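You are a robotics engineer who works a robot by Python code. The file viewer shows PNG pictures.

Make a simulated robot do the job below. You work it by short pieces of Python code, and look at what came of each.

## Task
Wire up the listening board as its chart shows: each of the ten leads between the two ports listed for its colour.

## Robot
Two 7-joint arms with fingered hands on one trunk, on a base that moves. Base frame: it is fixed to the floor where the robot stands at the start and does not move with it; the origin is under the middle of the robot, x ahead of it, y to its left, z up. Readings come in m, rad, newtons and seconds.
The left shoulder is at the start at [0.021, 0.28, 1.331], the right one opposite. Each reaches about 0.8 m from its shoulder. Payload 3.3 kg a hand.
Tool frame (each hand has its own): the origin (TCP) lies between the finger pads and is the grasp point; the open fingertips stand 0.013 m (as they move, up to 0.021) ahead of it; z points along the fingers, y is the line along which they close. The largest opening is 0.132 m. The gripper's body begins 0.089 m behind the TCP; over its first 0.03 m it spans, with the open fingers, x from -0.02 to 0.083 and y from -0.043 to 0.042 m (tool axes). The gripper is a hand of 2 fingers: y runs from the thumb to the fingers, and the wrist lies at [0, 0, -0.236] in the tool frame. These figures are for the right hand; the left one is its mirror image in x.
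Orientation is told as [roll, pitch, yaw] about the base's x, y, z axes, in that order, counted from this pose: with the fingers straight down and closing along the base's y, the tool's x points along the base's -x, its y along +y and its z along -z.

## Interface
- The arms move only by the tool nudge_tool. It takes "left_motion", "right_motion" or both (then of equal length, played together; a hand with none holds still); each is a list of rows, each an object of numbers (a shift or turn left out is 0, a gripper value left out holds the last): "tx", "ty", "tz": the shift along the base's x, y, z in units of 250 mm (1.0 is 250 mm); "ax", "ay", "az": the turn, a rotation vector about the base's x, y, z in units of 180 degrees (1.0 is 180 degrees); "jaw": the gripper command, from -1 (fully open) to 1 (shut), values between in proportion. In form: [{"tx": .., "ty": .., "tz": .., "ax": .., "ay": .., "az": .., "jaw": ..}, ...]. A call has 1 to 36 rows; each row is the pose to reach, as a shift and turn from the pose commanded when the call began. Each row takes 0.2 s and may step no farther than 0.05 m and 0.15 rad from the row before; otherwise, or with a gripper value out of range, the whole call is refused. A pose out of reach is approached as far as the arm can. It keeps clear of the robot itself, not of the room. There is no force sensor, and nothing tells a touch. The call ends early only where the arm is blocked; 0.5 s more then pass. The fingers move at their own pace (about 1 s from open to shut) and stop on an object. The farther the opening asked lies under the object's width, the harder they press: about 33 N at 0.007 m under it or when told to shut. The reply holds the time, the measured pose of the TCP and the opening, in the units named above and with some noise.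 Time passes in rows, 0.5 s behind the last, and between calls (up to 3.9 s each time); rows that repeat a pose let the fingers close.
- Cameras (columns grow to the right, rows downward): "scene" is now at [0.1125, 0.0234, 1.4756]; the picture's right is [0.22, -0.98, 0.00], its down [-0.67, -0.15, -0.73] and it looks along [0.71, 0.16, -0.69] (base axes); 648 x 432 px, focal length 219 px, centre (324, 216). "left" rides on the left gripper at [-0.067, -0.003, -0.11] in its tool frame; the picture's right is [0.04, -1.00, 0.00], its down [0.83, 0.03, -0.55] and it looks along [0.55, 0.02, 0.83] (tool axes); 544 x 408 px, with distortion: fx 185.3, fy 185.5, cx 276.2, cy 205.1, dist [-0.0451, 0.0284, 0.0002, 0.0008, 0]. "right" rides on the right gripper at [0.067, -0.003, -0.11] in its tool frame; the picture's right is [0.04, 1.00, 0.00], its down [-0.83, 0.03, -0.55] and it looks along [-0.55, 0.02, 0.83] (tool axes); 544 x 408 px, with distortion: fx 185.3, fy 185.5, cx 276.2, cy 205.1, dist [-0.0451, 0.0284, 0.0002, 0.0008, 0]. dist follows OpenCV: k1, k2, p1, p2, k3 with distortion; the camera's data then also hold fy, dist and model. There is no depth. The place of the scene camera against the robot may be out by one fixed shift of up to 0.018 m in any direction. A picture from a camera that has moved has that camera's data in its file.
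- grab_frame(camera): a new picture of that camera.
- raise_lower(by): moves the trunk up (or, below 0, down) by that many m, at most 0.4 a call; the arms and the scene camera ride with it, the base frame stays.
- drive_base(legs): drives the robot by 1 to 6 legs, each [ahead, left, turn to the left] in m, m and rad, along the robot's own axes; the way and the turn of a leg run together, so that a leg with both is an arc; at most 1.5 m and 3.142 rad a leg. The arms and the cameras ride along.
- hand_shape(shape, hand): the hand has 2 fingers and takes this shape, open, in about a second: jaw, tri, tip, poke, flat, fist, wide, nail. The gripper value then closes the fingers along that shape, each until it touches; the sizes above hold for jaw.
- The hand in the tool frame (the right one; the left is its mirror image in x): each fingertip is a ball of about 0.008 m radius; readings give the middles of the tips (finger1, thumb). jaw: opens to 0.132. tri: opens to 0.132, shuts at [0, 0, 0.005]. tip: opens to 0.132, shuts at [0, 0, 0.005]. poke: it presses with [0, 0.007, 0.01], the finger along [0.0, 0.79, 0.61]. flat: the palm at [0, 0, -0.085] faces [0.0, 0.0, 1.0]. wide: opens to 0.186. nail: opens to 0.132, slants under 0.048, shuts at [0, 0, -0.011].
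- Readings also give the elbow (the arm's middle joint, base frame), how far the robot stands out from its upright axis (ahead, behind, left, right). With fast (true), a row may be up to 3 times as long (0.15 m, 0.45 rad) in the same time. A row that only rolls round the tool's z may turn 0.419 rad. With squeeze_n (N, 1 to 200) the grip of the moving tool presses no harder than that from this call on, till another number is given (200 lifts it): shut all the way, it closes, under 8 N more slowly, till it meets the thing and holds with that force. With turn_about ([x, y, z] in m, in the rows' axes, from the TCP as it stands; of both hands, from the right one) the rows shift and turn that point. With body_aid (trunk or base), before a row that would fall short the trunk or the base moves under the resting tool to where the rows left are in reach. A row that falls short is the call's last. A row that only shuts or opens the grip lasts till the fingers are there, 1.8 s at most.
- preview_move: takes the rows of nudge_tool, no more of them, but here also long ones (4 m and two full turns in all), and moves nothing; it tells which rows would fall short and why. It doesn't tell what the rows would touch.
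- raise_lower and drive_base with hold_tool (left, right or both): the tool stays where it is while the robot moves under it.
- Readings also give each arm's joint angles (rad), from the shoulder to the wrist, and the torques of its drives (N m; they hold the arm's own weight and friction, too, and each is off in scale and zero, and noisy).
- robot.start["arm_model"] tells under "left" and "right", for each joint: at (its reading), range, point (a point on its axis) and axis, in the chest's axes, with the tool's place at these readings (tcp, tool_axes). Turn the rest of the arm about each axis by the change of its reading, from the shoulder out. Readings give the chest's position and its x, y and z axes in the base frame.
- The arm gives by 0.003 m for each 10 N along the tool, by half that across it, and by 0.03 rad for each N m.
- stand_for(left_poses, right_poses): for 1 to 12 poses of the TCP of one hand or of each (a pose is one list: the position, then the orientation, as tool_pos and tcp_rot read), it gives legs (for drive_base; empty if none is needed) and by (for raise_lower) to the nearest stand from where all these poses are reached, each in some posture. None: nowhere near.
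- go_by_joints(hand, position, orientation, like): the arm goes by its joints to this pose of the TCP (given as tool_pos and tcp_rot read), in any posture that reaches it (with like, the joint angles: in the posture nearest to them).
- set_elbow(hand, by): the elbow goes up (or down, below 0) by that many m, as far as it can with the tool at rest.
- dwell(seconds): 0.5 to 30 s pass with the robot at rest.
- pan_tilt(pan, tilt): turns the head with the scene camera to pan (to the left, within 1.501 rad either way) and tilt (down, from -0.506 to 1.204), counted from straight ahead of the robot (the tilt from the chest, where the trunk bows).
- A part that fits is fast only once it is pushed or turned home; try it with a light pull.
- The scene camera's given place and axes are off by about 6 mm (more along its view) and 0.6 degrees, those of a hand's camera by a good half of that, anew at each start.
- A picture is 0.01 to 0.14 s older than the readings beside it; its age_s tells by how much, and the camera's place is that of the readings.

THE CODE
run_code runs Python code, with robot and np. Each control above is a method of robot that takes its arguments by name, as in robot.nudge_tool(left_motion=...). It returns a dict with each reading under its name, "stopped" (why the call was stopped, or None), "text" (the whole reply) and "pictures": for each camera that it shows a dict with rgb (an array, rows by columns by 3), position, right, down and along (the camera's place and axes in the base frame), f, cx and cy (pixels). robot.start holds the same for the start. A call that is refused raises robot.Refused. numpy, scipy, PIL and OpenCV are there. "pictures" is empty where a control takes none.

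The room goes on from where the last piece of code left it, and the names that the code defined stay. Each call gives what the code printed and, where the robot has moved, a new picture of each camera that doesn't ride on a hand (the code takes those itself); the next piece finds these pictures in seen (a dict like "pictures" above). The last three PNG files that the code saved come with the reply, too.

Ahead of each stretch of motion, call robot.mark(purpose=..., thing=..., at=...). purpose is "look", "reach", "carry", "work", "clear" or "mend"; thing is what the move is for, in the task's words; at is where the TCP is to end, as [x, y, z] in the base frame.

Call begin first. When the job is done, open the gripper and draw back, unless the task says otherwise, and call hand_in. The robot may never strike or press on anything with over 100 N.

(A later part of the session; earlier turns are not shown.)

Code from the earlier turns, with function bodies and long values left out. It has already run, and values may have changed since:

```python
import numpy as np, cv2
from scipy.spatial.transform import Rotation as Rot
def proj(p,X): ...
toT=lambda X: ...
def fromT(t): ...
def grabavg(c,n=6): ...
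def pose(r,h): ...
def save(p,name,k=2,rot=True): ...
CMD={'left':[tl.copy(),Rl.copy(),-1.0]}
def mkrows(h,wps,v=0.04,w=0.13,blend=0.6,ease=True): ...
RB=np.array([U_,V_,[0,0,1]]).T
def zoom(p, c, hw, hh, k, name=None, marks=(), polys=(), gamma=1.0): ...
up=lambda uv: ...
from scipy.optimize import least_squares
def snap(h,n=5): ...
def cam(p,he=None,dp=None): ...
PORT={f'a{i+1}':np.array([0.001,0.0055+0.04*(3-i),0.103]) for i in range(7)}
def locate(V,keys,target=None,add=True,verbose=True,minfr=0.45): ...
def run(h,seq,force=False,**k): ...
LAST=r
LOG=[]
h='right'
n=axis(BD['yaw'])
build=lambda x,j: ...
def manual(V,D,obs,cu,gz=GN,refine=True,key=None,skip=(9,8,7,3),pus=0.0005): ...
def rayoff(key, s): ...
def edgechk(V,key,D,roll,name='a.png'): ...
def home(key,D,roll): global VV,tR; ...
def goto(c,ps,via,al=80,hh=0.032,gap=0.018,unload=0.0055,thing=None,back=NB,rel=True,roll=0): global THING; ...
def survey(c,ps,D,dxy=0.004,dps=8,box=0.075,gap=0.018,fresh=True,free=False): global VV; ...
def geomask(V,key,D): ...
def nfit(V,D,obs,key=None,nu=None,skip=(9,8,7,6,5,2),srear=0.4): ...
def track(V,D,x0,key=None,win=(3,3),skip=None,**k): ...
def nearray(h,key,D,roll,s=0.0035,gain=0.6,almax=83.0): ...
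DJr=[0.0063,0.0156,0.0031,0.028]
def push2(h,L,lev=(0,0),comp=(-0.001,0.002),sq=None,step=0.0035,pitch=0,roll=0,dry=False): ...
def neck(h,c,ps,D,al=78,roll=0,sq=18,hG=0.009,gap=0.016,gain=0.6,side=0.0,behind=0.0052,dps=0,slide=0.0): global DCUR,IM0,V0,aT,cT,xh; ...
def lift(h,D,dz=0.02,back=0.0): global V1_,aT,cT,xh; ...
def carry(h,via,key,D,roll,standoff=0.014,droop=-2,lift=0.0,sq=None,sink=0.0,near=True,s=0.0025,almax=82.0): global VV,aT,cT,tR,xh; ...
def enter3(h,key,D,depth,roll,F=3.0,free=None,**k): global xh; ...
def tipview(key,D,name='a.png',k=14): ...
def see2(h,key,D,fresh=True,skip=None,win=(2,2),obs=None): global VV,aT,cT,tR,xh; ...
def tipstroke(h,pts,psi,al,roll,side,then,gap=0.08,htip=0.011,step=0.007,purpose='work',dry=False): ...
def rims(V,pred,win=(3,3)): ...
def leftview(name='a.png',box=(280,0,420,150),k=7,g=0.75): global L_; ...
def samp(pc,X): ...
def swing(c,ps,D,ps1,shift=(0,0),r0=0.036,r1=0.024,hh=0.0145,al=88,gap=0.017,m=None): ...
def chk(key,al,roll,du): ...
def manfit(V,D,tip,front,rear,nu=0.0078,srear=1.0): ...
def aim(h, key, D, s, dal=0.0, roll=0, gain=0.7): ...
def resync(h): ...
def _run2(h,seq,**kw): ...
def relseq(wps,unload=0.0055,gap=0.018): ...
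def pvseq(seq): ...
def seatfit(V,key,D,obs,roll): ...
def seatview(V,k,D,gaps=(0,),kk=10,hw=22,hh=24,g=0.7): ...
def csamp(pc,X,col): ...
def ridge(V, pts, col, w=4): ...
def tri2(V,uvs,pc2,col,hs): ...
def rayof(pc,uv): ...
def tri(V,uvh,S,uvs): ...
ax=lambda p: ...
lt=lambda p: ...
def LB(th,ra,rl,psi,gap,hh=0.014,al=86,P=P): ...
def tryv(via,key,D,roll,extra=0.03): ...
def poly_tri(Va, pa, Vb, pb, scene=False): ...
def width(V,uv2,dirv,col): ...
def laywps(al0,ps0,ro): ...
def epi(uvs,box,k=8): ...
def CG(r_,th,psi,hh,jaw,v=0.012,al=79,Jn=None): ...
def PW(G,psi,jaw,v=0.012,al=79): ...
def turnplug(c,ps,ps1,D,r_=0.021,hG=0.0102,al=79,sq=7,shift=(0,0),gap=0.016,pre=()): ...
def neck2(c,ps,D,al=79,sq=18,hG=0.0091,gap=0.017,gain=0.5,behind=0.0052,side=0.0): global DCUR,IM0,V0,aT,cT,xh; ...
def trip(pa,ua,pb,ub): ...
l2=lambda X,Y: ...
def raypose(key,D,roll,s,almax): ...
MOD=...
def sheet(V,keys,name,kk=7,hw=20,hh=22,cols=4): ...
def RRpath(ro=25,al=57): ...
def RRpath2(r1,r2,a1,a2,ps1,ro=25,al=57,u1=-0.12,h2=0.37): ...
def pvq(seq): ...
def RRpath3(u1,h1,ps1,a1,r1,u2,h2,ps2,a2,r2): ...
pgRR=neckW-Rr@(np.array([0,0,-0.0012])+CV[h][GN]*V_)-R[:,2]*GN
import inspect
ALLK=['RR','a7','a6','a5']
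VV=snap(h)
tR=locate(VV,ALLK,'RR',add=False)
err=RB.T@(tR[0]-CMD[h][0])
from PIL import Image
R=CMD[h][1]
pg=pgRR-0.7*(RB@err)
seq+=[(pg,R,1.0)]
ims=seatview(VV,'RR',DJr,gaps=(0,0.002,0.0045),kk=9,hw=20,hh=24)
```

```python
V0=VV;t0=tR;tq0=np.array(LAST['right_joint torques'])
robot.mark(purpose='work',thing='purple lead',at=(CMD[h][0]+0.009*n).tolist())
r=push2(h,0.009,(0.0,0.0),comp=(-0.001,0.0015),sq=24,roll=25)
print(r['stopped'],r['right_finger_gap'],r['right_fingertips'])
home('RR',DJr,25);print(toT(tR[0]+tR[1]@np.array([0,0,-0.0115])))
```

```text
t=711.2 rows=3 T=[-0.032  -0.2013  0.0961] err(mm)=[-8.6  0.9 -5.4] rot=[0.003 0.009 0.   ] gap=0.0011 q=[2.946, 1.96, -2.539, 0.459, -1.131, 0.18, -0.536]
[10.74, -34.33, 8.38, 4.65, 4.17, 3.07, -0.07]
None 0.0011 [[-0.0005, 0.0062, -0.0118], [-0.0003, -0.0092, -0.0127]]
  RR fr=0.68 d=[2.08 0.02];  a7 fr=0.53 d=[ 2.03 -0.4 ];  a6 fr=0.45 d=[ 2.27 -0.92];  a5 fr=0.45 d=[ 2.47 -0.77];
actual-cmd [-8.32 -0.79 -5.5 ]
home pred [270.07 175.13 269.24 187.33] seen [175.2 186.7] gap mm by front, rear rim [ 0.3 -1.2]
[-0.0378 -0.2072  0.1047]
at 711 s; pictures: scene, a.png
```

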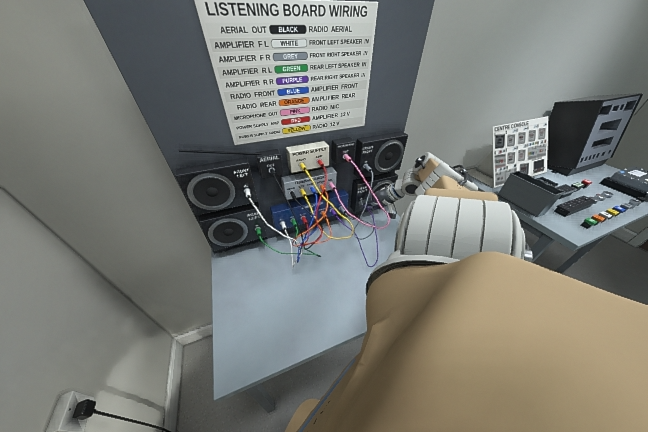

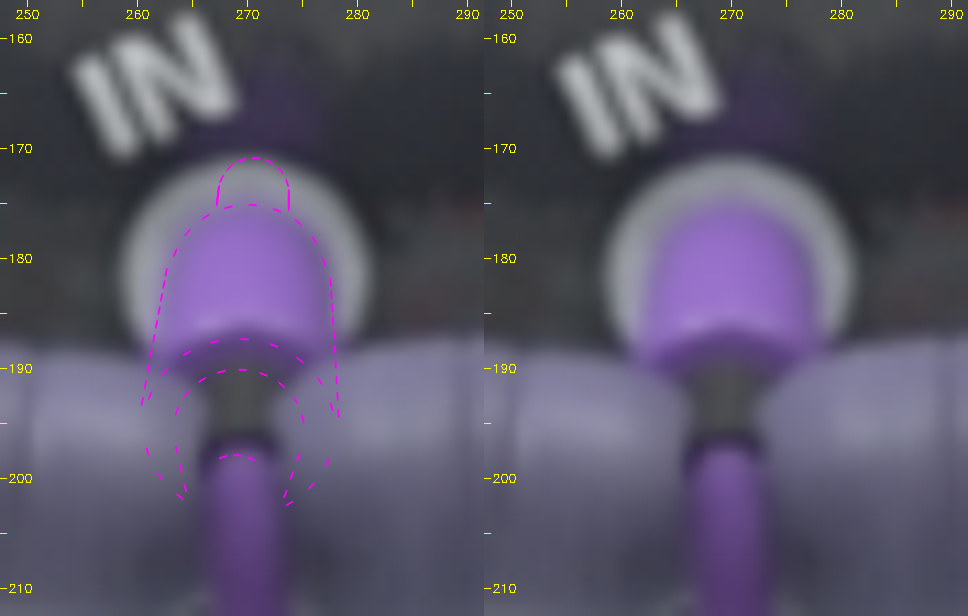

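```python
V1=VV;t1=tR
L=[]
for k,v in list(globals().items()):
    if isinstance(v,dict) and 'rgb' in v and 'tool' in v:
        try:
            pc=cam(v);P=fromT(PORT['RR']);uv=proj(pc,P);d=P-np.array(pc['position']);
            if 5<uv[0]<539 and 5<uv[1]<403 and d@np.array(pc['along'])>0:
                L.append((k,np.round(np.linalg.norm(d),3),np.round(np.degrees(np.arccos(d@n/np.linalg.norm(d)))),uv.round()))
        except Exception as e: pass
print(L)
print(MOD)
```

```text
[('v', np.float64(0.279), np.float64(57.0), array([127., 200.])), ('V1', np.float64(0.157), np.float64(18.0), array([273., 225.])), ('Vc', np.float64(0.302), np.float64(66.0), array([ 30., 205.])), ('V', np.float64(0.254), np.float64(27.0), array([276., 207.])), ('V9', np.float64(0.356), np.float64(59.0), array([ 12., 234.])), ('V10', np.float64(0.356), np.float64(59.0), array([ 12., 234.])), ('pc', np.float64(0.444), np.float64(33.0), array([253., 325.])), ('V19', np.float64(0.35), np.float64(55.0), array([ 60., 220.])), ('V20', np.float64(0.35), np.float64(55.0), array([ 61., 220.])), ('V21', np.float64(0.129), np.float64(70.0), array([431., 293.])), ('V24', np.float64(0.11), np.float64(59.0), array([502., 313.])), ('V25', np.float64(0.11), np.float64(59.0), array([502., 313.])), ('VV', np.float64(0.157), np.float64(18.0), array([273., 225.])), ('V29', np.float64(0.325), np.float64(50.0), array([176., 222.])), ('V30', np.float64(0.111), np.float64(61.0), array([477., 372.])), ('V33', np.float64(0.509), np.float64(66.0), array([ 82., 237.])), ('V34', np.float64(0.524), np.float64(72.0), array([219., 299.])), ('V35', np.float64(0.529), np.float64(71.0), array([221., 305.])), ('V36', np.float64(0.529), np.float64(71.0), array([221., 305.])), ('V38', np.float64(0.492), np.float64(61.0), array([144.,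 162.])), ('W6', np.float64(0.318), np.float64(35.0), array([ 44., 224.])), ('V0', np.float64(0.159), np.float64(17.0), array([272., 225.])), ('V1_', np.float64(0.498), np.float64(60.0), array([ 25., 204.])), ('pcH', np.float64(0.304), np.float64(65.0), array([ 25., 206.]))]
{'a1': [0.0063, 0.0156, 0.0031, 0.028], 'a2': [0.0063, 0.0156, 0.0031, 0.028], 'a3': [0.00625, 0.0155, 0.00275, 0.009], 'a4': [0.00625, 0.0151, 0.00155, 0.012], 'a5': [0.00625, 0.0151, 0.00155, 0.012], 'a6': [0.0063, 0.0156, 0.0031, 0.028], 'a7': [0.0063, 0.0156, 0.0031, 0.028], 'FL': [0.0063, 0.0156, 0.0031, 0.028], 'RL': [0.0063, 0.0156, 0.0031, 0.028], 'FR': [0.0063, 0.0156, 0.0031, 0.028], 'RR': [0.0063, 0.0156, 0.0031, 0.028], 'r1': [0.0063, 0.0156, 0.0031, 0.028], 'r2': [0.00625, 0.0155, 0.00275, 0.009], 'r3': [0.00625, 0.0151, 0.00155, 0.012], 'r4': [0.00625, 0.0151, 0.00155, 0.012], 'r5': [0.00625, 0.0154, 0.0013, 0.0125], 'psR': [0.00625, 0.0155, 0.00275, 0.009], 'psA': [0.00625, 0.0155, 0.00275, 0.009], 'mic': [0.00625, 0.0154, 0.0013, 0.0125], 'aer': [0.0063, 0.0156, 0.0031, 0.028]}
at 711 s; pictures: none, as the robot has not moved
```

```python
rows=[]
for nm in ['V30','V','W6']:
    Vx=globals()[nm]
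    hw=30 if nm=='V30' else 16
    ims=seatview(Vx,'RR',DJr,gaps=(0,0.0025,0.0045),kk=int(180/hw),hw=hw,hh=hw)
    im=np.hstack(ims);rows.append(cv2.resize(im,(1440,360)))
    print(nm,toT(np.array(cam(Vx)['position'])),Vx.get('dp'))
Image.fromarray(np.vstack(rows)).save('a.png')
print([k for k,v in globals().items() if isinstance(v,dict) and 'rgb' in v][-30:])
```

```text
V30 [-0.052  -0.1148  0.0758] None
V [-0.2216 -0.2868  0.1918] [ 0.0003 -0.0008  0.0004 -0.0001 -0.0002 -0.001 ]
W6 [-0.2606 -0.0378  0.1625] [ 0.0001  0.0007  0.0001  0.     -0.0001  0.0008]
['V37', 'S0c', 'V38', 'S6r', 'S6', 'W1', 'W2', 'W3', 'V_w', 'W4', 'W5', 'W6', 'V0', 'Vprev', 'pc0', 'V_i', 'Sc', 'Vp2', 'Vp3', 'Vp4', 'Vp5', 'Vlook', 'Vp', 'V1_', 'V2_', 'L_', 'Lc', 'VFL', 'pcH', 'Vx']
at 711 s; pictures: a.png
```

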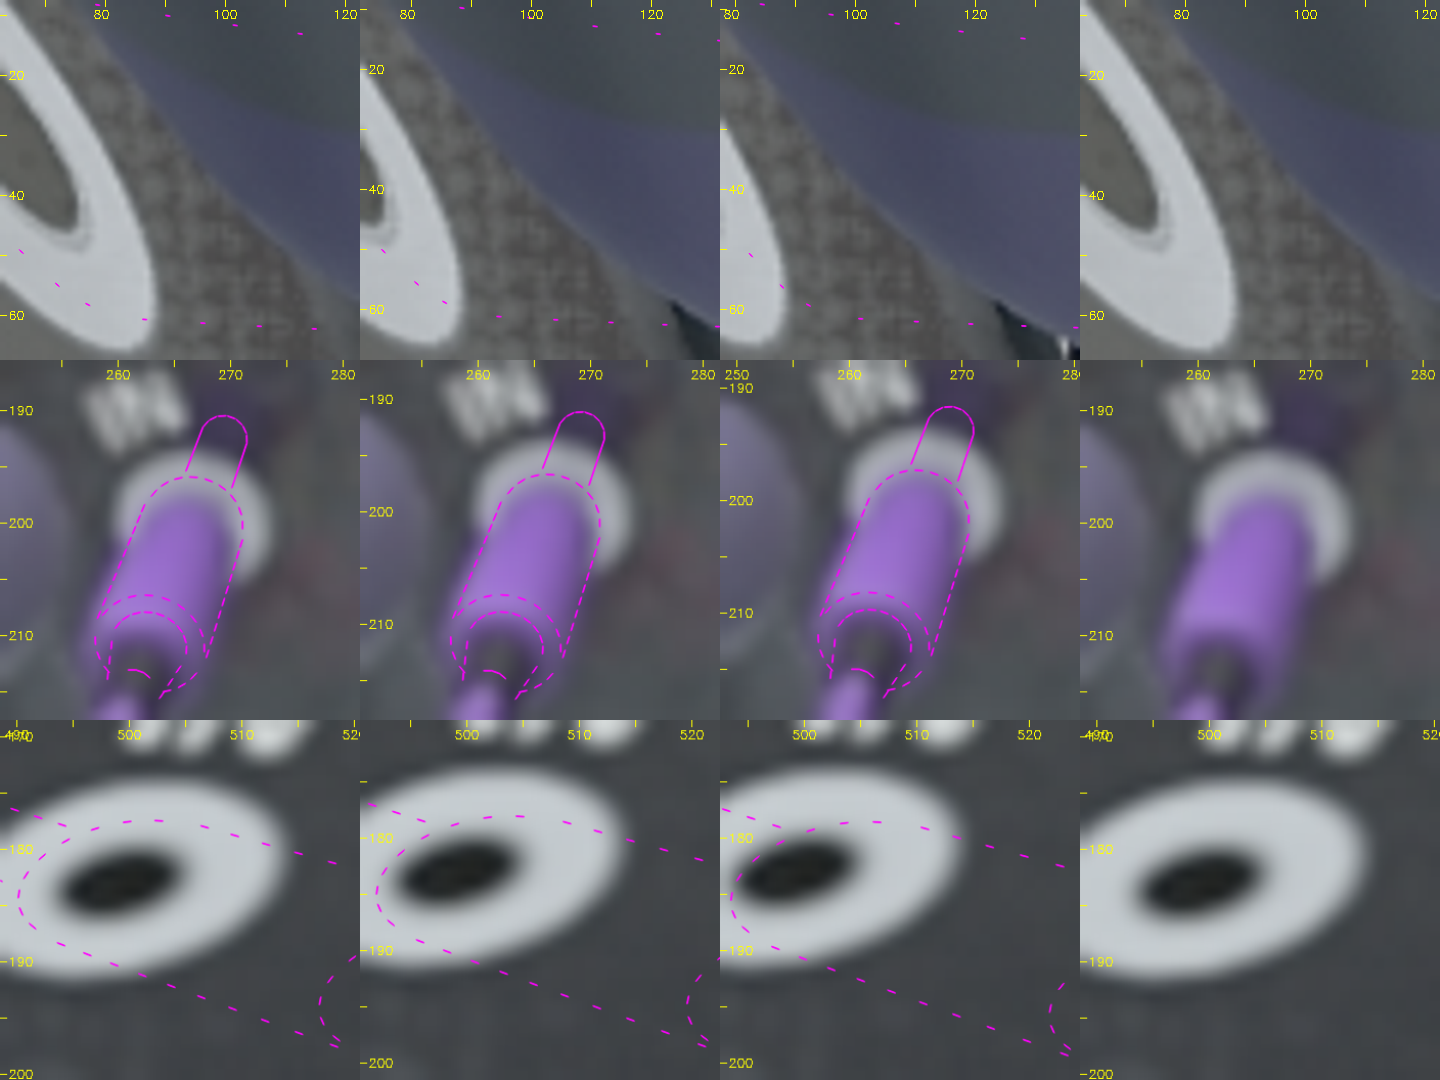

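```python
rows=[]
for nm in ['Vc','v','V1_']:
    Vx=globals()[nm]
    hw=24
    ims=seatview(Vx,'RR',DJr,gaps=(0,0.0025,0.0045),kk=8,hw=hw,hh=hw)
    im=np.hstack(ims);rows.append(cv2.resize(im,(1440,360)))
    print(nm,toT(np.array(cam(Vx)['position'])),Vx.get('dp'))
Image.fromarray(np.vstack(rows)).save('a.png')
```

```text
Vc [-0.1235 -0.0345  0.3194] [ 0.0001 -0.0008 -0.      0.0003  0.0003 -0.0007]
Traceback (most recent call last):
  File "code411", line 5, in <module>
    ims=seatview(Vx,'RR',DJr,gaps=(0,0.0025,0.0045),kk=8,hw=hw,hh=hw)
  File "code292", line 3, in seatview
    pc=cam(V);P=fromT(PORT[k])
  File "code29", line 7, in cam
    h=p['hand'];t,R=p['tool']
      ~^^^^^^^^
TypeError: tuple indices must be integers or slices, not str
at 711 s; pictures: none, as the robot has not moved
```

```python
rows=[]
for nm in ['Vc','pcH','V1_']:
    Vx=globals()[nm]
    try:
        hw=24
        ims=seatview(Vx,'RR',DJr,gaps=(0,0.0025,0.0045),kk=8,hw=hw,hh=hw)
        im=np.hstack(ims);rows.append(cv2.resize(im,(1440,360)))
        print(nm,toT(np.array(cam(Vx)['position'])),Vx.get('dp'))
    except Exception as e: print(nm,e)
Image.fromarray(np.vstack(rows)).save('a.png')
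```

```text
Vc [-0.1235 -0.0345  0.3194] [ 0.0001 -0.0008 -0.      0.0003  0.0003 -0.0007]
pcH [-0.126  -0.0326  0.3181] [ 0.0008 -0.0004  0.0005  0.      0.0002 -0.0006]
V1_ [-0.25    0.1063  0.3998] [ 0.0001 -0.0002  0.0001  0.0002 -0.0002 -0.0002]
at 711 s; pictures: a.png
```

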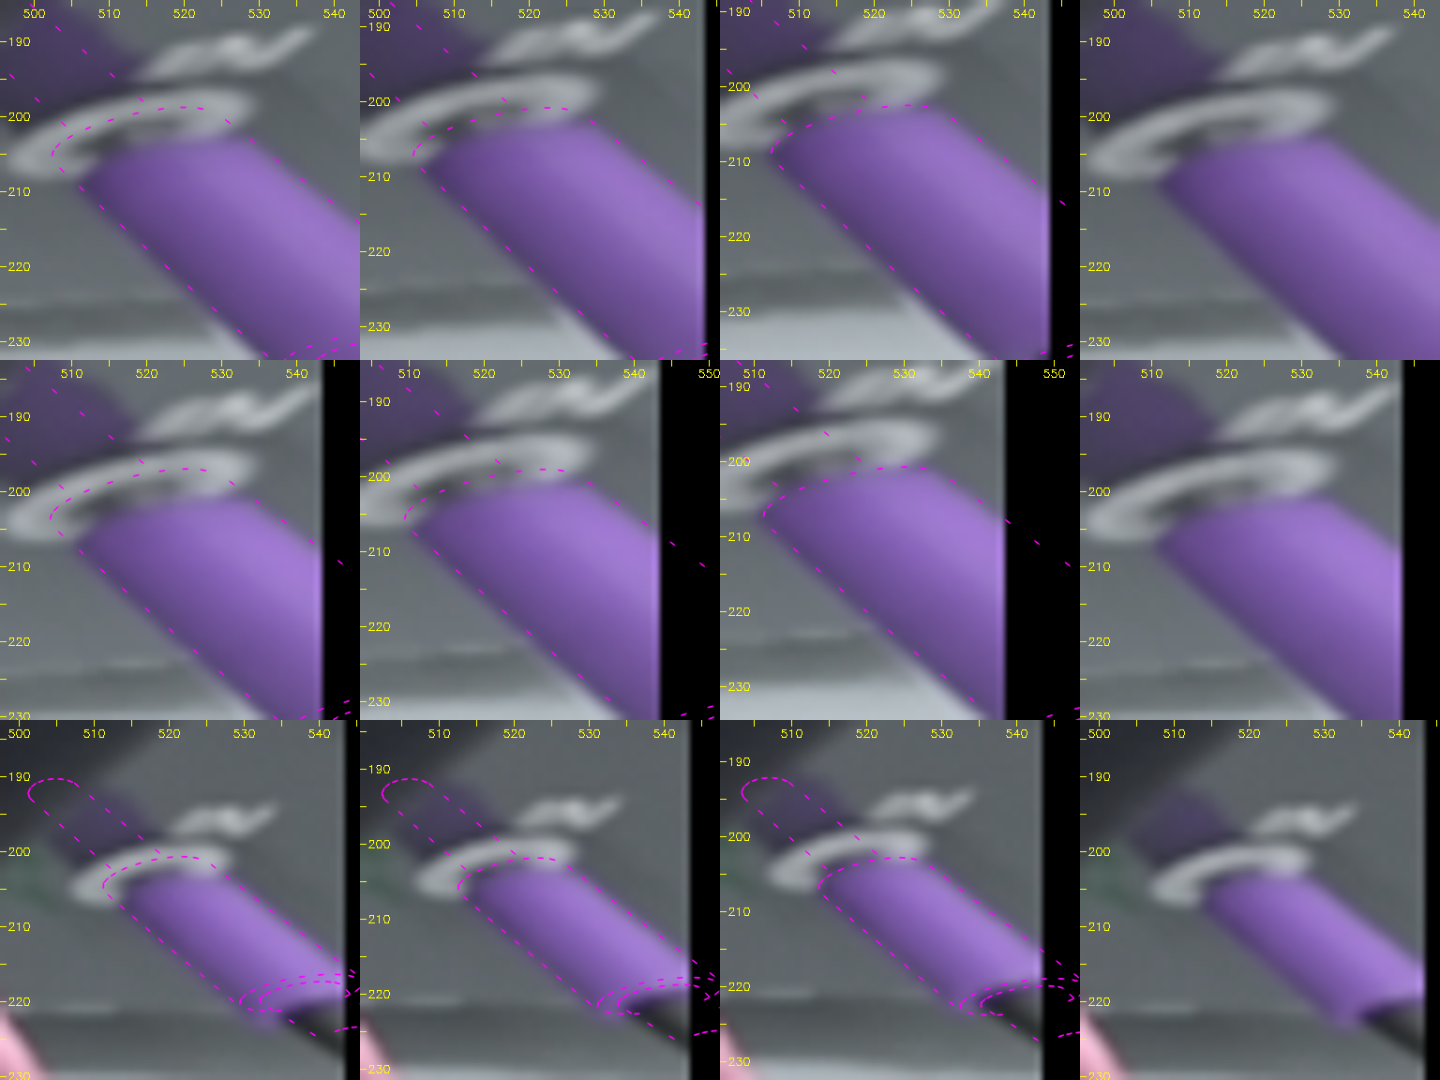

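```python
am=robot.start['arm_model']['right'];print(type(am),am.keys() if isinstance(am,dict) else len(am));print(am if len(str(am))<2500 else str(am)[:2500]);print(len(LOG),LOG[-1][1].keys())
```

```text
<class 'dict'> dict_keys(['at', 'range', 'point', 'axis', 'slides', 'tcp', 'tool_axes'])
{'at': [2.84925, -0.30089, -2.49408, 1.13603, -1.23185, 1.62281, 1.04283], 'range': [[-1.15192, 2.96706], [-0.40143, 2.56563], [-2.56563, 2.56563], [0.03491, 2.51327], [-1.46608, 1.46608], [-2.00713, 2.00713], [-3.00197, 3.00197]], 'point': [[0.0168, -0.2154, 0.0007], [0.0168, -0.2815, 0.0007], [0.0406, -0.2557, 0.0806], [0.1165, -0.1791, 0.256], [0.2659, -0.0502, 0.2889], [0.3269, -0.0858, 0.2931], [0.3273, -0.0858, 0.2381]], 'axis': [[0.0, -1.0, -0.0009], [0.9582, 0.0003, -0.286], [0.2731, 0.2955, 0.9155], [-0.6456, 0.7618, -0.0533], [-0.0527, 0.0253, 0.9983], [0.5038, 0.8638, 0.0047], [0.0077, 0.001, -1.0]], 'slides': [False, False, False, False, False, False, False], 'tcp': [0.3287, -0.0856, 0.0567], 'tool_axes': [[-1.0, 0.0001, -0.0077], [0.0001, 1.0, 0.001], [0.0077, 0.001, -1.0]]}
190 dict_keys(['stopped', 'clock', 'left_tool_pos', 'left_tcp_rot', 'left_finger_gap', 'left_shape', 'left_fingertips', 'left_joint angles', 'left_joint torques', 'left_elbow', 'right_tool_pos', 'right_tcp_rot', 'right_finger_gap', 'right_shape', 'right_fingertips', 'right_joint angles', 'right_joint torques', 'right_elbow', "right joints allow a turn about the tool's z of", 'trunk travel left (down, up)', 'robot x, y, heading', 'stands out', 'chest position', 'chest axes', 'head pan, tilt'])
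at 711 s; pictures: none, as the robot has not moved
```

```python
def chain(rd):
    q=np.array(rd['right_joint angles'])-np.array(am['at']);Cc=np.array(rd['chest axes']).T;pc_=np.array(rd['chest position'])
    Rr=Cc.copy();tt=pc_.copy();Ps=[];As=[];Rs=[]
    for i in range(7):
        p0=np.array(am['point'][i]);a0=np.array(am['axis'][i]);a0/=np.linalg.norm(a0)
        Ps.append(Rr@p0+tt);As.append(Rr@a0);Ri=Rot.from_rotvec(a0*q[i]).as_matrix()
        tt=tt+Rr@(p0-Ri@p0);Rr=Rr@Ri;Rs.append(Rr)
    return np.array(Ps),np.array(As),Rs,Rr@np.array(am['tcp'])+tt
def regs(rd):
    Ps,As,Rs,tc=chain(rd);g=np.array([0,0,9.81]);Y=np.zeros((7,28+7))
    for l in range(7):
        for j in range(l+1):
            Y[j,4*l]=As[j]@np.cross(Ps[l]-Ps[j],g)
            for k in range(3):Y[j,4*l+1+k]=As[j]@np.cross(Rs[l][:,k],g)
    Y[:,28:]=np.eye(7);return Y
Ys=np.array([regs(e[1]) for e in LOG]);Ts=np.array([e[1]['right_joint torques'] for e in LOG]);sg=np.array([1,1,.7,.6,.25,.25,.15])
s=least_squares(lambda x:np.r_[((Ys@x-Ts)/sg).ravel(),x*0.05],np.zeros(35),loss='cauchy');xg=s.x
rs=Ts-Ys@xg;sd=np.median(np.abs(rs),0)*1.5;print(sd.round(2))
def fest(rd):
    Ps,As,Rs,tc=chain(rd);Jv=np.cross(As,tc-Ps);r_=np.array(rd['right_joint torques'])-regs(rd)@xg
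    F=np.linalg.lstsq(Jv/sd[:,None],r_/sd,rcond=None)[0];return RB.T@F,r_-Jv@F
for e in LOG[-14:]:
    F,r_=fest(e[1]);print(e[0],e[1]['clock'],e[1]['right_finger_gap'],toT(np.array(e[1]['right_tool_pos'])).round(4),F.round(1),r_.round(1))
```

```text
[0.85 1.02 0.38 0.38 0.09 0.12 0.05]
right 681.9 0.0188 [-0.3156  0.1505  0.0147] [-0.3  0.2 -0.9] [-0.2  0.1  0.1 -0.1 -0.   0.  -0.1]
right 683.8 0.0045 [-0.3205  0.1474 -0.0012] [ 0.   0.5 -2.8] [-0.3 -0.4  0.2 -0.2 -0.   0.  -0.1]
right 686.0 0.0046 [-0.3203  0.1476 -0.0037] [-0.4  0.5 -4.1] [-0.4 -0.   0.2 -0.1 -0.   0.  -0. ]
right 691.6 0.0007 [-0.169   0.1367  0.3027] [-0.4  0.5 -1.3] [-0.4 -0.2  0.2  0.6 -0.  -0.1  0. ]
right 693.6 0.0006 [-0.0799  0.1292  0.3222] [-0.3  0.4 -1.4] [-0.1 -0.5  0.1  0.2 -0.  -0.   0.1]
right 694.4 0.0006 [-0.0716  0.132   0.3167] [ 0.3  0.7 -1.7] [ 0.1  0.4  0.2  0.6 -0.  -0.1  0.1]
right 696.4 0.0 [-0.0574  0.1329  0.3195] [ 2.9  0.1 -0.7] [ 0.4 -0.7  0.1  0.8 -0.  -0.1  0.1]
right 698.2 0.0 [-0.0382  0.1321  0.3197] [10.5 -2.8  4.1] [ 1.5 -0.3  0.2  1.5 -0.  -0.2  0. ]
right 698.7 0.0 [-0.0369  0.1322  0.3196] [13.6 -3.   6.5] [ 1.3 -1.9  0.2  1.5 -0.  -0.2 -0.1]
right 699.2 0.0 [-0.0374  0.1314  0.3175] [19.5 -5.2  6.6] [ 1.5 -1.2  0.7  2.3 -0.  -0.3 -0. ]
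right 705.8 0.0178 [-0.1103 -0.2438  0.1397] [ 0.1  0.4 -0.9] [-0.6  0.9  0.1  0.3  0.  -0.   0. ]
right 707.5 0.0178 [-0.0437 -0.211   0.1099] [ 0.4  0.4 -1. ] [-1.   0.3  0.1  0.2  0.  -0.   0. ]
right 710.2 0.0011 [-0.0331 -0.2008  0.0964] [-1.6 -2.4  7.6] [-0.9 -1.  -0.1  0.2  0.  -0.  -0. ]
right 711.2 0.0011 [-0.032  -0.2013  0.0961] [ 6.3 -6.5 19. ] [ 1.8 -2.2 -1.  -0.3  0.   0.1  0. ]
at 711 s; pictures: none, as the robot has not moved
```

```python
e=LOG[-5][1];t_,R_=pose(e,'right');b_=toT(t_+R_@np.mean(e['right_fingertips'],0));print(e['clock'],b_,PORT['aer'],(b_-PORT['aer'])*1e3+[31.2,0,0],e['right_fingertips'])
for e in [LOG[-2][1],LOG[-1][1]]:
    t_,R_=pose(e,'right');b_=toT(t_+R_@np.mean(e['right_fingertips'],0));print(e['clock'],(b_-PORT['RR'])*1e3+[31.2,0,0])
p,R,_=CMD[h]
for dz,du in [(0.0025,0.001),(0.003,0.003),(0.004,0.005)]:
    pvseq([(p+dz*R[:,2]*f+du*n*f,R,1.0) for f in (0.5,1)])
pc=cam(V1);print(up(proj(pc,t1[0]+t1[1]@np.mean(LAST['right_fingertips'],0))))
```

```text
699.2 [-0.0388  0.1282  0.327 ] [-0.0016  0.1295  0.3231] [-5.975  -1.3282  3.8595] [[-0.0002, 0.0071, -0.0092], [0.0003, -0.0086, -0.011]]
710.2 [-10.9192   0.5135   0.1236]
711.2 [-9.5501 -0.8423  0.0872]
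2 every row is in reach
2 right hand would fall short: row 2 (row 2: joint 1, 3 at its end (1 is at the shoulder); short by 0.004 m and 0.0 rad; another posture of the arm reaches the last pose; with body_aid the robot looks for a place from which the rows are in reach)
2 right hand would fall short: row 1, 2 (row 1: joint 1, 3 at its end (1 is at the shoulder); short by 0.004 m and 0.0 rad; another posture of the arm reaches the last pose; with body_aid the robot looks for a place from which the rows are in reach)
[271.8984 200.017 ]
at 711 s; pictures: scene
```

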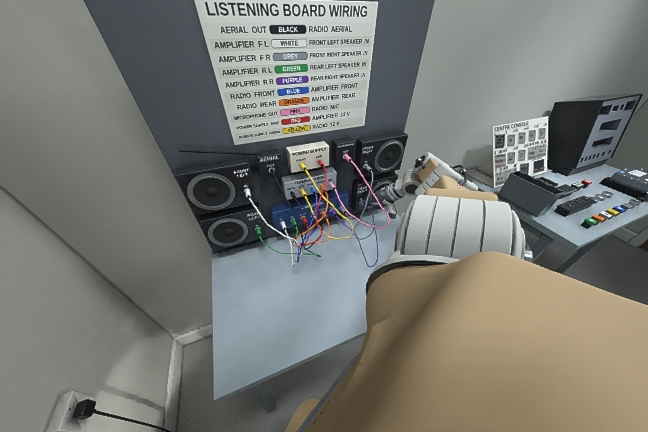

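```python
Vh=dict(V0);Vh['rgb']=np.array(Image.open('full.png').resize((544,408),Image.LANCZOS)).astype(float);Vh['tool']=pose(LOG[-3][1],'right')
locate(Vh,ALLK,'RR',add=False)
rows=[]
for Vx in (Vh,V0,V1):
    edgechk(Vx,'RR',DJr,25,name=None)
    ims=seatview(Vx,'RR',DJr,gaps=(0,0.0045),kk=11,hw=19,hh=21,g=0.8);rows.append(np.hstack(ims))
Image.fromarray(np.vstack(rows)).save('a.png')
```

```text
RR fr=0.68 d=[ 0.44 -0.46];  a7 fr=0.53 d=[-0.38 -0.79];  a6 fr=0.50 d=[-0.66 -0.69];  a5 fr=0.47 d=[-0.88 -0.82];
home pred [268.72 189.46 267.57 202.47] seen [191.3 205.9] gap mm by front, rear rim [5.  6.6]
home pred [271.06 175.03 270.31 186.8 ] seen [175.3 187. ] gap mm by front, rear rim [0.9 0.4]
home pred [270.07 175.13 269.24 187.33] seen [175.2 186.7] gap mm by front, rear rim [ 0.3 -1.2]
at 711 s; pictures: a.png
```

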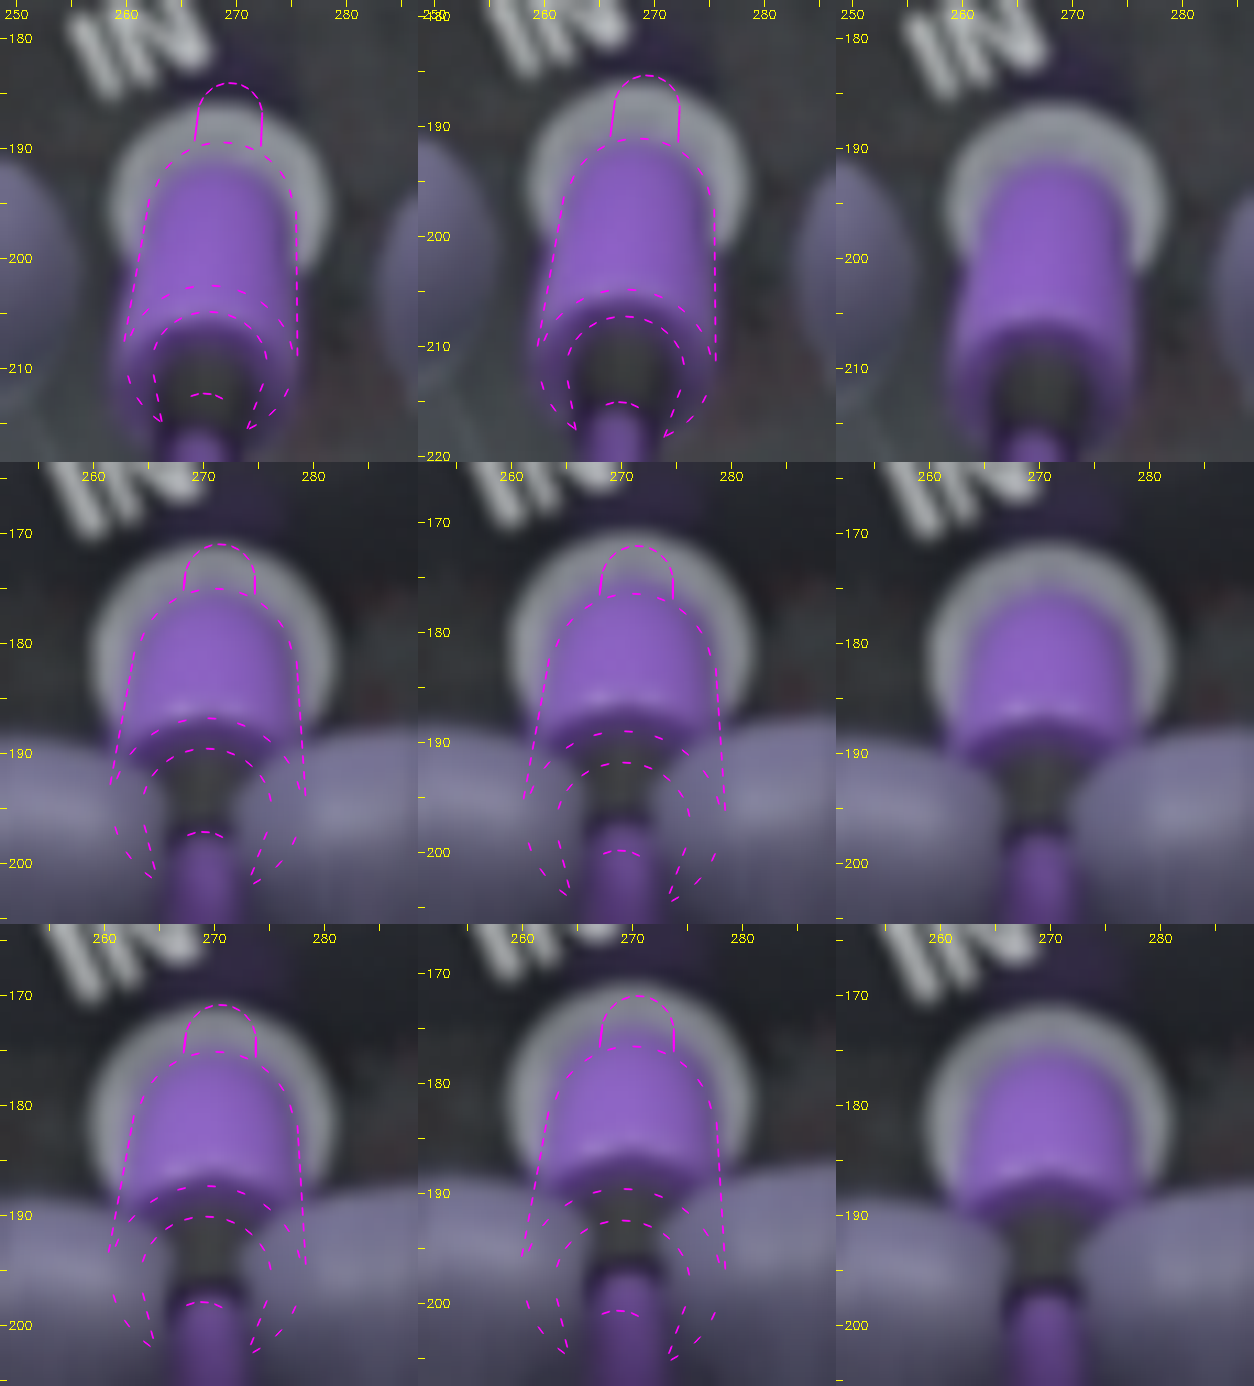

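```python
p,R,_=CMD[h];piv=np.array([0,0,-0.0118])
def cand(dz,du,pit=0,rol=0,k=3):
    seq=[]
    for f in np.linspace(0,1,k+1)[1:]:
        Rn=Rot.from_rotvec(n*np.radians(rol)*f).as_matrix()@R@Rot.from_rotvec([0,np.radians(pit)*f,0]).as_matrix()
        seq.append((p+R@piv-Rn@piv+dz*R[:,2]*f+du*n*f,Rn,1.0))
    return seq
for pit,rol in [(0,0),(3,0),(-3,0),(0,3),(0,-3),(3,3),(-3,-3),(3,-3),(-3,3)]:
    s_=cand(0.003,0.003,pit,rol);print(pit,rol,round(np.degrees(np.arccos(s_[-1][1][:,2]@n)),1),end=' ');pvseq(s_)
```

```text
0 0 57.0 3 right hand would fall short: row 2, 3 (row 2: joint 1, 3 at its end (1 is at the shoulder); short by 0.003 m and 0.0 rad; another posture of the arm reaches the last pose; with body_aid the robot looks for a place from which the rows are in reach)
3 0 60.0 3 right hand would fall short: row 2, 3 (row 2: joint 1, 3 at its end (1 is at the shoulder); short by 0.004 m and 0.035 rad; another posture of the arm reaches the last pose; with body_aid the robot looks for a place from which the rows are in reach)
-3 0 54.0 3 every row is in reach
0 3 57.0 3 right hand would fall short: row 2, 3 (row 2: joint 1, 3 at its end (1 is at the shoulder); short by 0.004 m and 0.035 rad; another posture of the arm reaches the last pose; with body_aid the robot looks for a place from which the rows are in reach)
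0 -3 57.0 3 every row is in reach
3 3 60.0 3 right hand would fall short: row 2, 3 (row 2: joint 1, 3 at its end (1 is at the shoulder); short by 0.005 m and 0.052 rad; another posture of the arm reaches the last pose; with body_aid the robot looks for a place from which the rows are in reach)
-3 -3 54.0 3 every row is in reach
3 -3 60.0 3 right hand would fall short: row 2, 3 (row 2: joint 1, 3 at its end (1 is at the shoulder); short by 0.004 m and 0.017 rad; another posture of the arm reaches the last pose; with body_aid the robot looks for a place from which the rows are in reach)
-3 3 54.0 3 every row is in reach
at 711 s; pictures: scene
```

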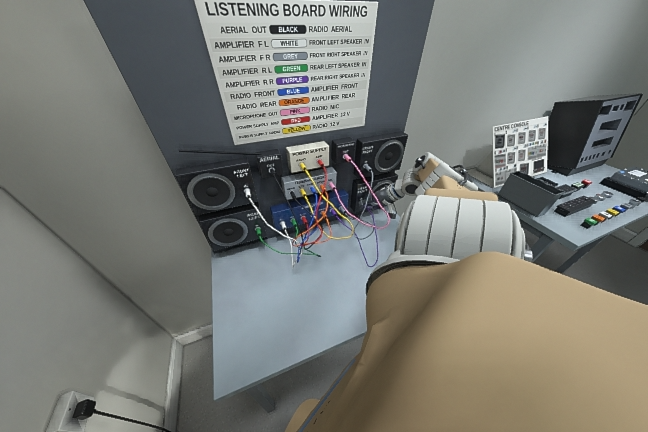

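```python
seq=cand(0.0035,0.001,0,-3)
if pvseq(seq):
    robot.mark(purpose='work',thing='purple lead',at=seq[-1][0].tolist())
    r=run(h,seq,squeeze_n=24);print(r['stopped'],r['right_joint torques'],r['right_fingertips'],fest(r)[0].round(1))
    home('RR',DJr,22);print((toT(tR[0]+tR[1]@np.mean(r['right_fingertips'],0))-PORT['RR'])*1e3+[31.2,0,0]);V2=VV
    t_,R_=pose(r,h);print((toT(t_+R_@np.mean(r['right_fingertips'],0))-PORT['RR'])*1e3+[31.2,0,0])
```

```text
3 every row is in reach
t=712.2 rows=3 T=[-0.0262 -0.2018  0.0954] err(mm)=[-5.7 -0.4 -3.2] rot=[0.004 0.    0.   ] gap=0.0016 q=[2.902, 1.998, -2.449, 0.56, -1.11, 0.073, -0.527]
None [9.72, -30.87, 7.39, 4.5, 3.98, 2.5, -0.04] [[-0.0005, 0.0062, -0.0118], [0.0, -0.0082, -0.0125]] [ 9.1 -3.8 11. ]
  RR fr=0.65 d=[1.02 0.37];  a7 fr=0.62 d=[0.32 0.25];  a6 fr=0.45 d=[ 0.14 -0.05];
actual-cmd [-6.69 -1.65 -4.37]
home pred [269.84 174.9  268.72 187.27] seen [174.2 186. ] gap mm by front, rear rim [-2.1 -2.6]
[-4.912  -1.6787 -1.5283]
[-3.9725 -0.4161 -0.3488]
at 712 s; pictures: scene, a.png
```

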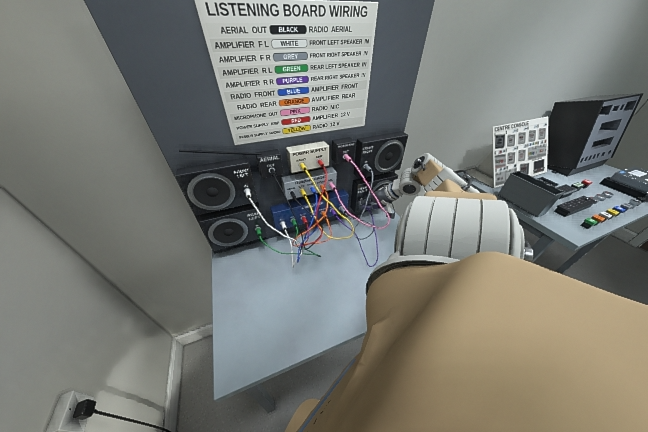

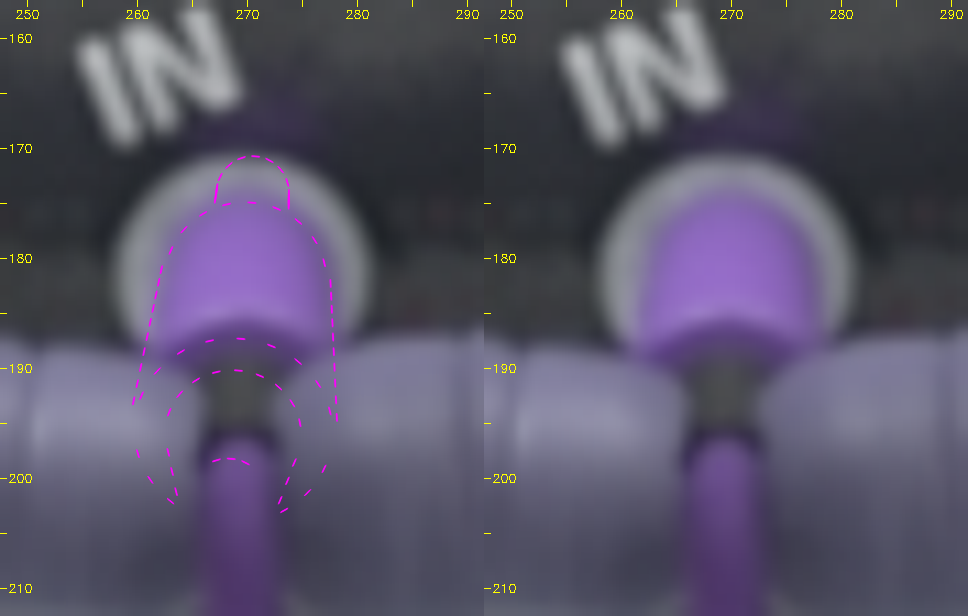

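```python
p,R,_=CMD[h]
for pit,rol in [(0,0),(0,-2),(-2,-2)]:
    seq=cand(0.002,0.001,pit,rol,k=2)
    if pvseq(seq):break
robot.mark(purpose='work',thing='purple lead',at=seq[-1][0].tolist())
r=run(h,seq,squeeze_n=24);print(r['stopped'],r['right_joint torques'],r['right_fingertips'],fest(r)[0].round(1))
home('RR',DJr,22);print((toT(tR[0]+tR[1]@np.mean(r['right_fingertips'],0))-PORT['RR'])*1e3+[31.2,0,0]);V3=VV
t_,R_=pose(r,h);print((toT(t_+R_@np.mean(r['right_fingertips'],0))-PORT['RR'])*1e3+[31.2,0,0]);save(VV,'b.png')
```

```text
2 every row is in reach
t=712.8 rows=2 T=[-0.0273 -0.2021  0.0929] err(mm)=[-8.9 -1.3 -4.1] rot=[0.007 0.    0.004] gap=0.002 q=[2.862, 1.984, -2.515, 0.595, -1.065, 0.145, -0.454]
None [8.94, -29.38, 7.72, 4.06, 3.88, 2.12, -0.03] [[-0.0005, 0.0062, -0.0118], [-0.0002, -0.0087, -0.0141]] [ 8.4 -3.5 10.3]
  RR fr=0.62 d=[ 1.22 -0.34];  a7 fr=0.57 d=[ 1.17 -0.48];  a6 fr=0.45 d=[ 1.42 -1.37];  a5 fr=0.45 d=[ 1.49 -0.48];
actual-cmd [-8.14 -1.96 -3.87]
home pred [269.76 173.76 268.57 185.98] seen [173.2 185.2] gap mm by front, rear rim [-1.8 -1.6]
[-4.6164 -1.8737 -2.0148]
[-5.3576 -1.2587 -2.2837]
at 713 s; pictures: scene, a.png, b.png
```

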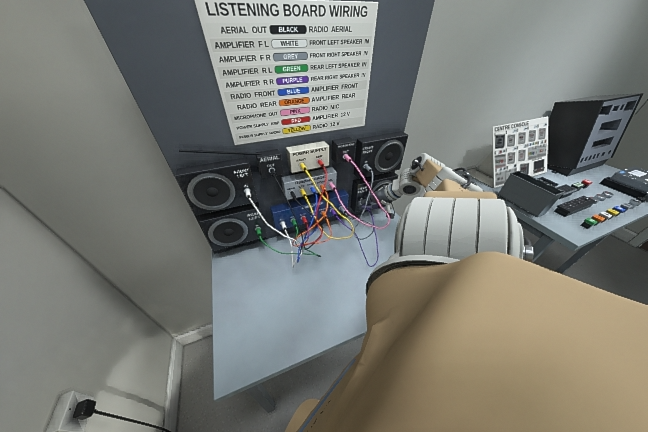

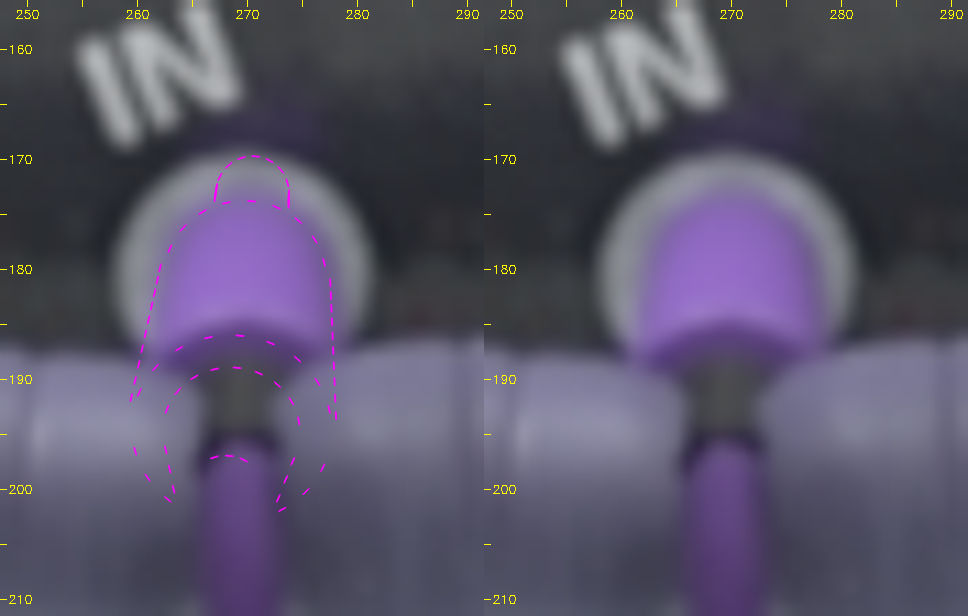

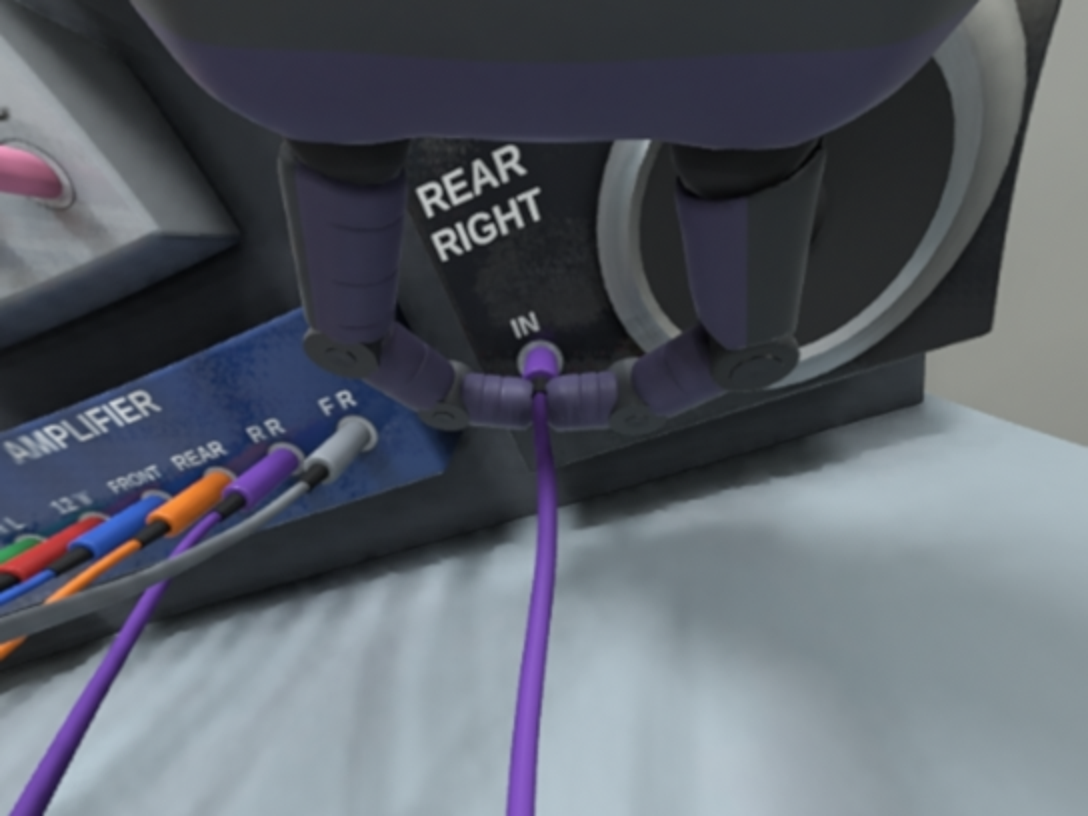

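```python
for e in LOG[-8:]:
    t_,R_=pose(e[1],'right');print(e[1]['clock'],toT(t_),(RB.T@R_[:,2]).round(2),np.round(e[1]['right_joint angles'],2))
S=grabavg('scene',5);crop_=Image.fromarray(np.clip(S['rgb'],0,255).astype(np.uint8)).crop((230,120,470,290)).resize((1440,1020),Image.BICUBIC);crop_.save('a.png')
```

```text
698.7 [-0.0369  0.1322  0.3196] [ 0.13  0.25 -0.96] [ 2.25  0.96 -2.24  1.15 -1.33  0.45  0.91]
699.2 [-0.0374  0.1314  0.3175] [ 0.13  0.25 -0.96] [ 2.24  0.95 -2.24  1.13 -1.32  0.46  0.9 ]
705.8 [-0.1103 -0.2438  0.1397] [ 0.48  0.43 -0.76] [ 1.83  2.04 -2.1   1.02 -0.79  0.63 -0.12]
707.5 [-0.0437 -0.211   0.1099] [ 0.54  0.36 -0.76] [ 2.18  1.93 -2.44  0.97 -0.65  0.47  0.09]
710.2 [-0.0331 -0.2008  0.0964] [ 0.54  0.36 -0.76] [ 2.56  1.95 -2.56  0.79 -0.86  0.37 -0.15]
711.2 [-0.032  -0.2013  0.0961] [ 0.53  0.36 -0.76] [ 2.95  1.96 -2.54  0.46 -1.13  0.18 -0.54]
712.2 [-0.0262 -0.2018  0.0954] [ 0.54  0.32 -0.78] [ 2.9   2.   -2.45  0.56 -1.11  0.07 -0.53]
712.8 [-0.0273 -0.2021  0.0929] [ 0.54  0.33 -0.78] [ 2.86  1.98 -2.52  0.6  -1.06  0.14 -0.45]
at 713 s; pictures: a.png
```

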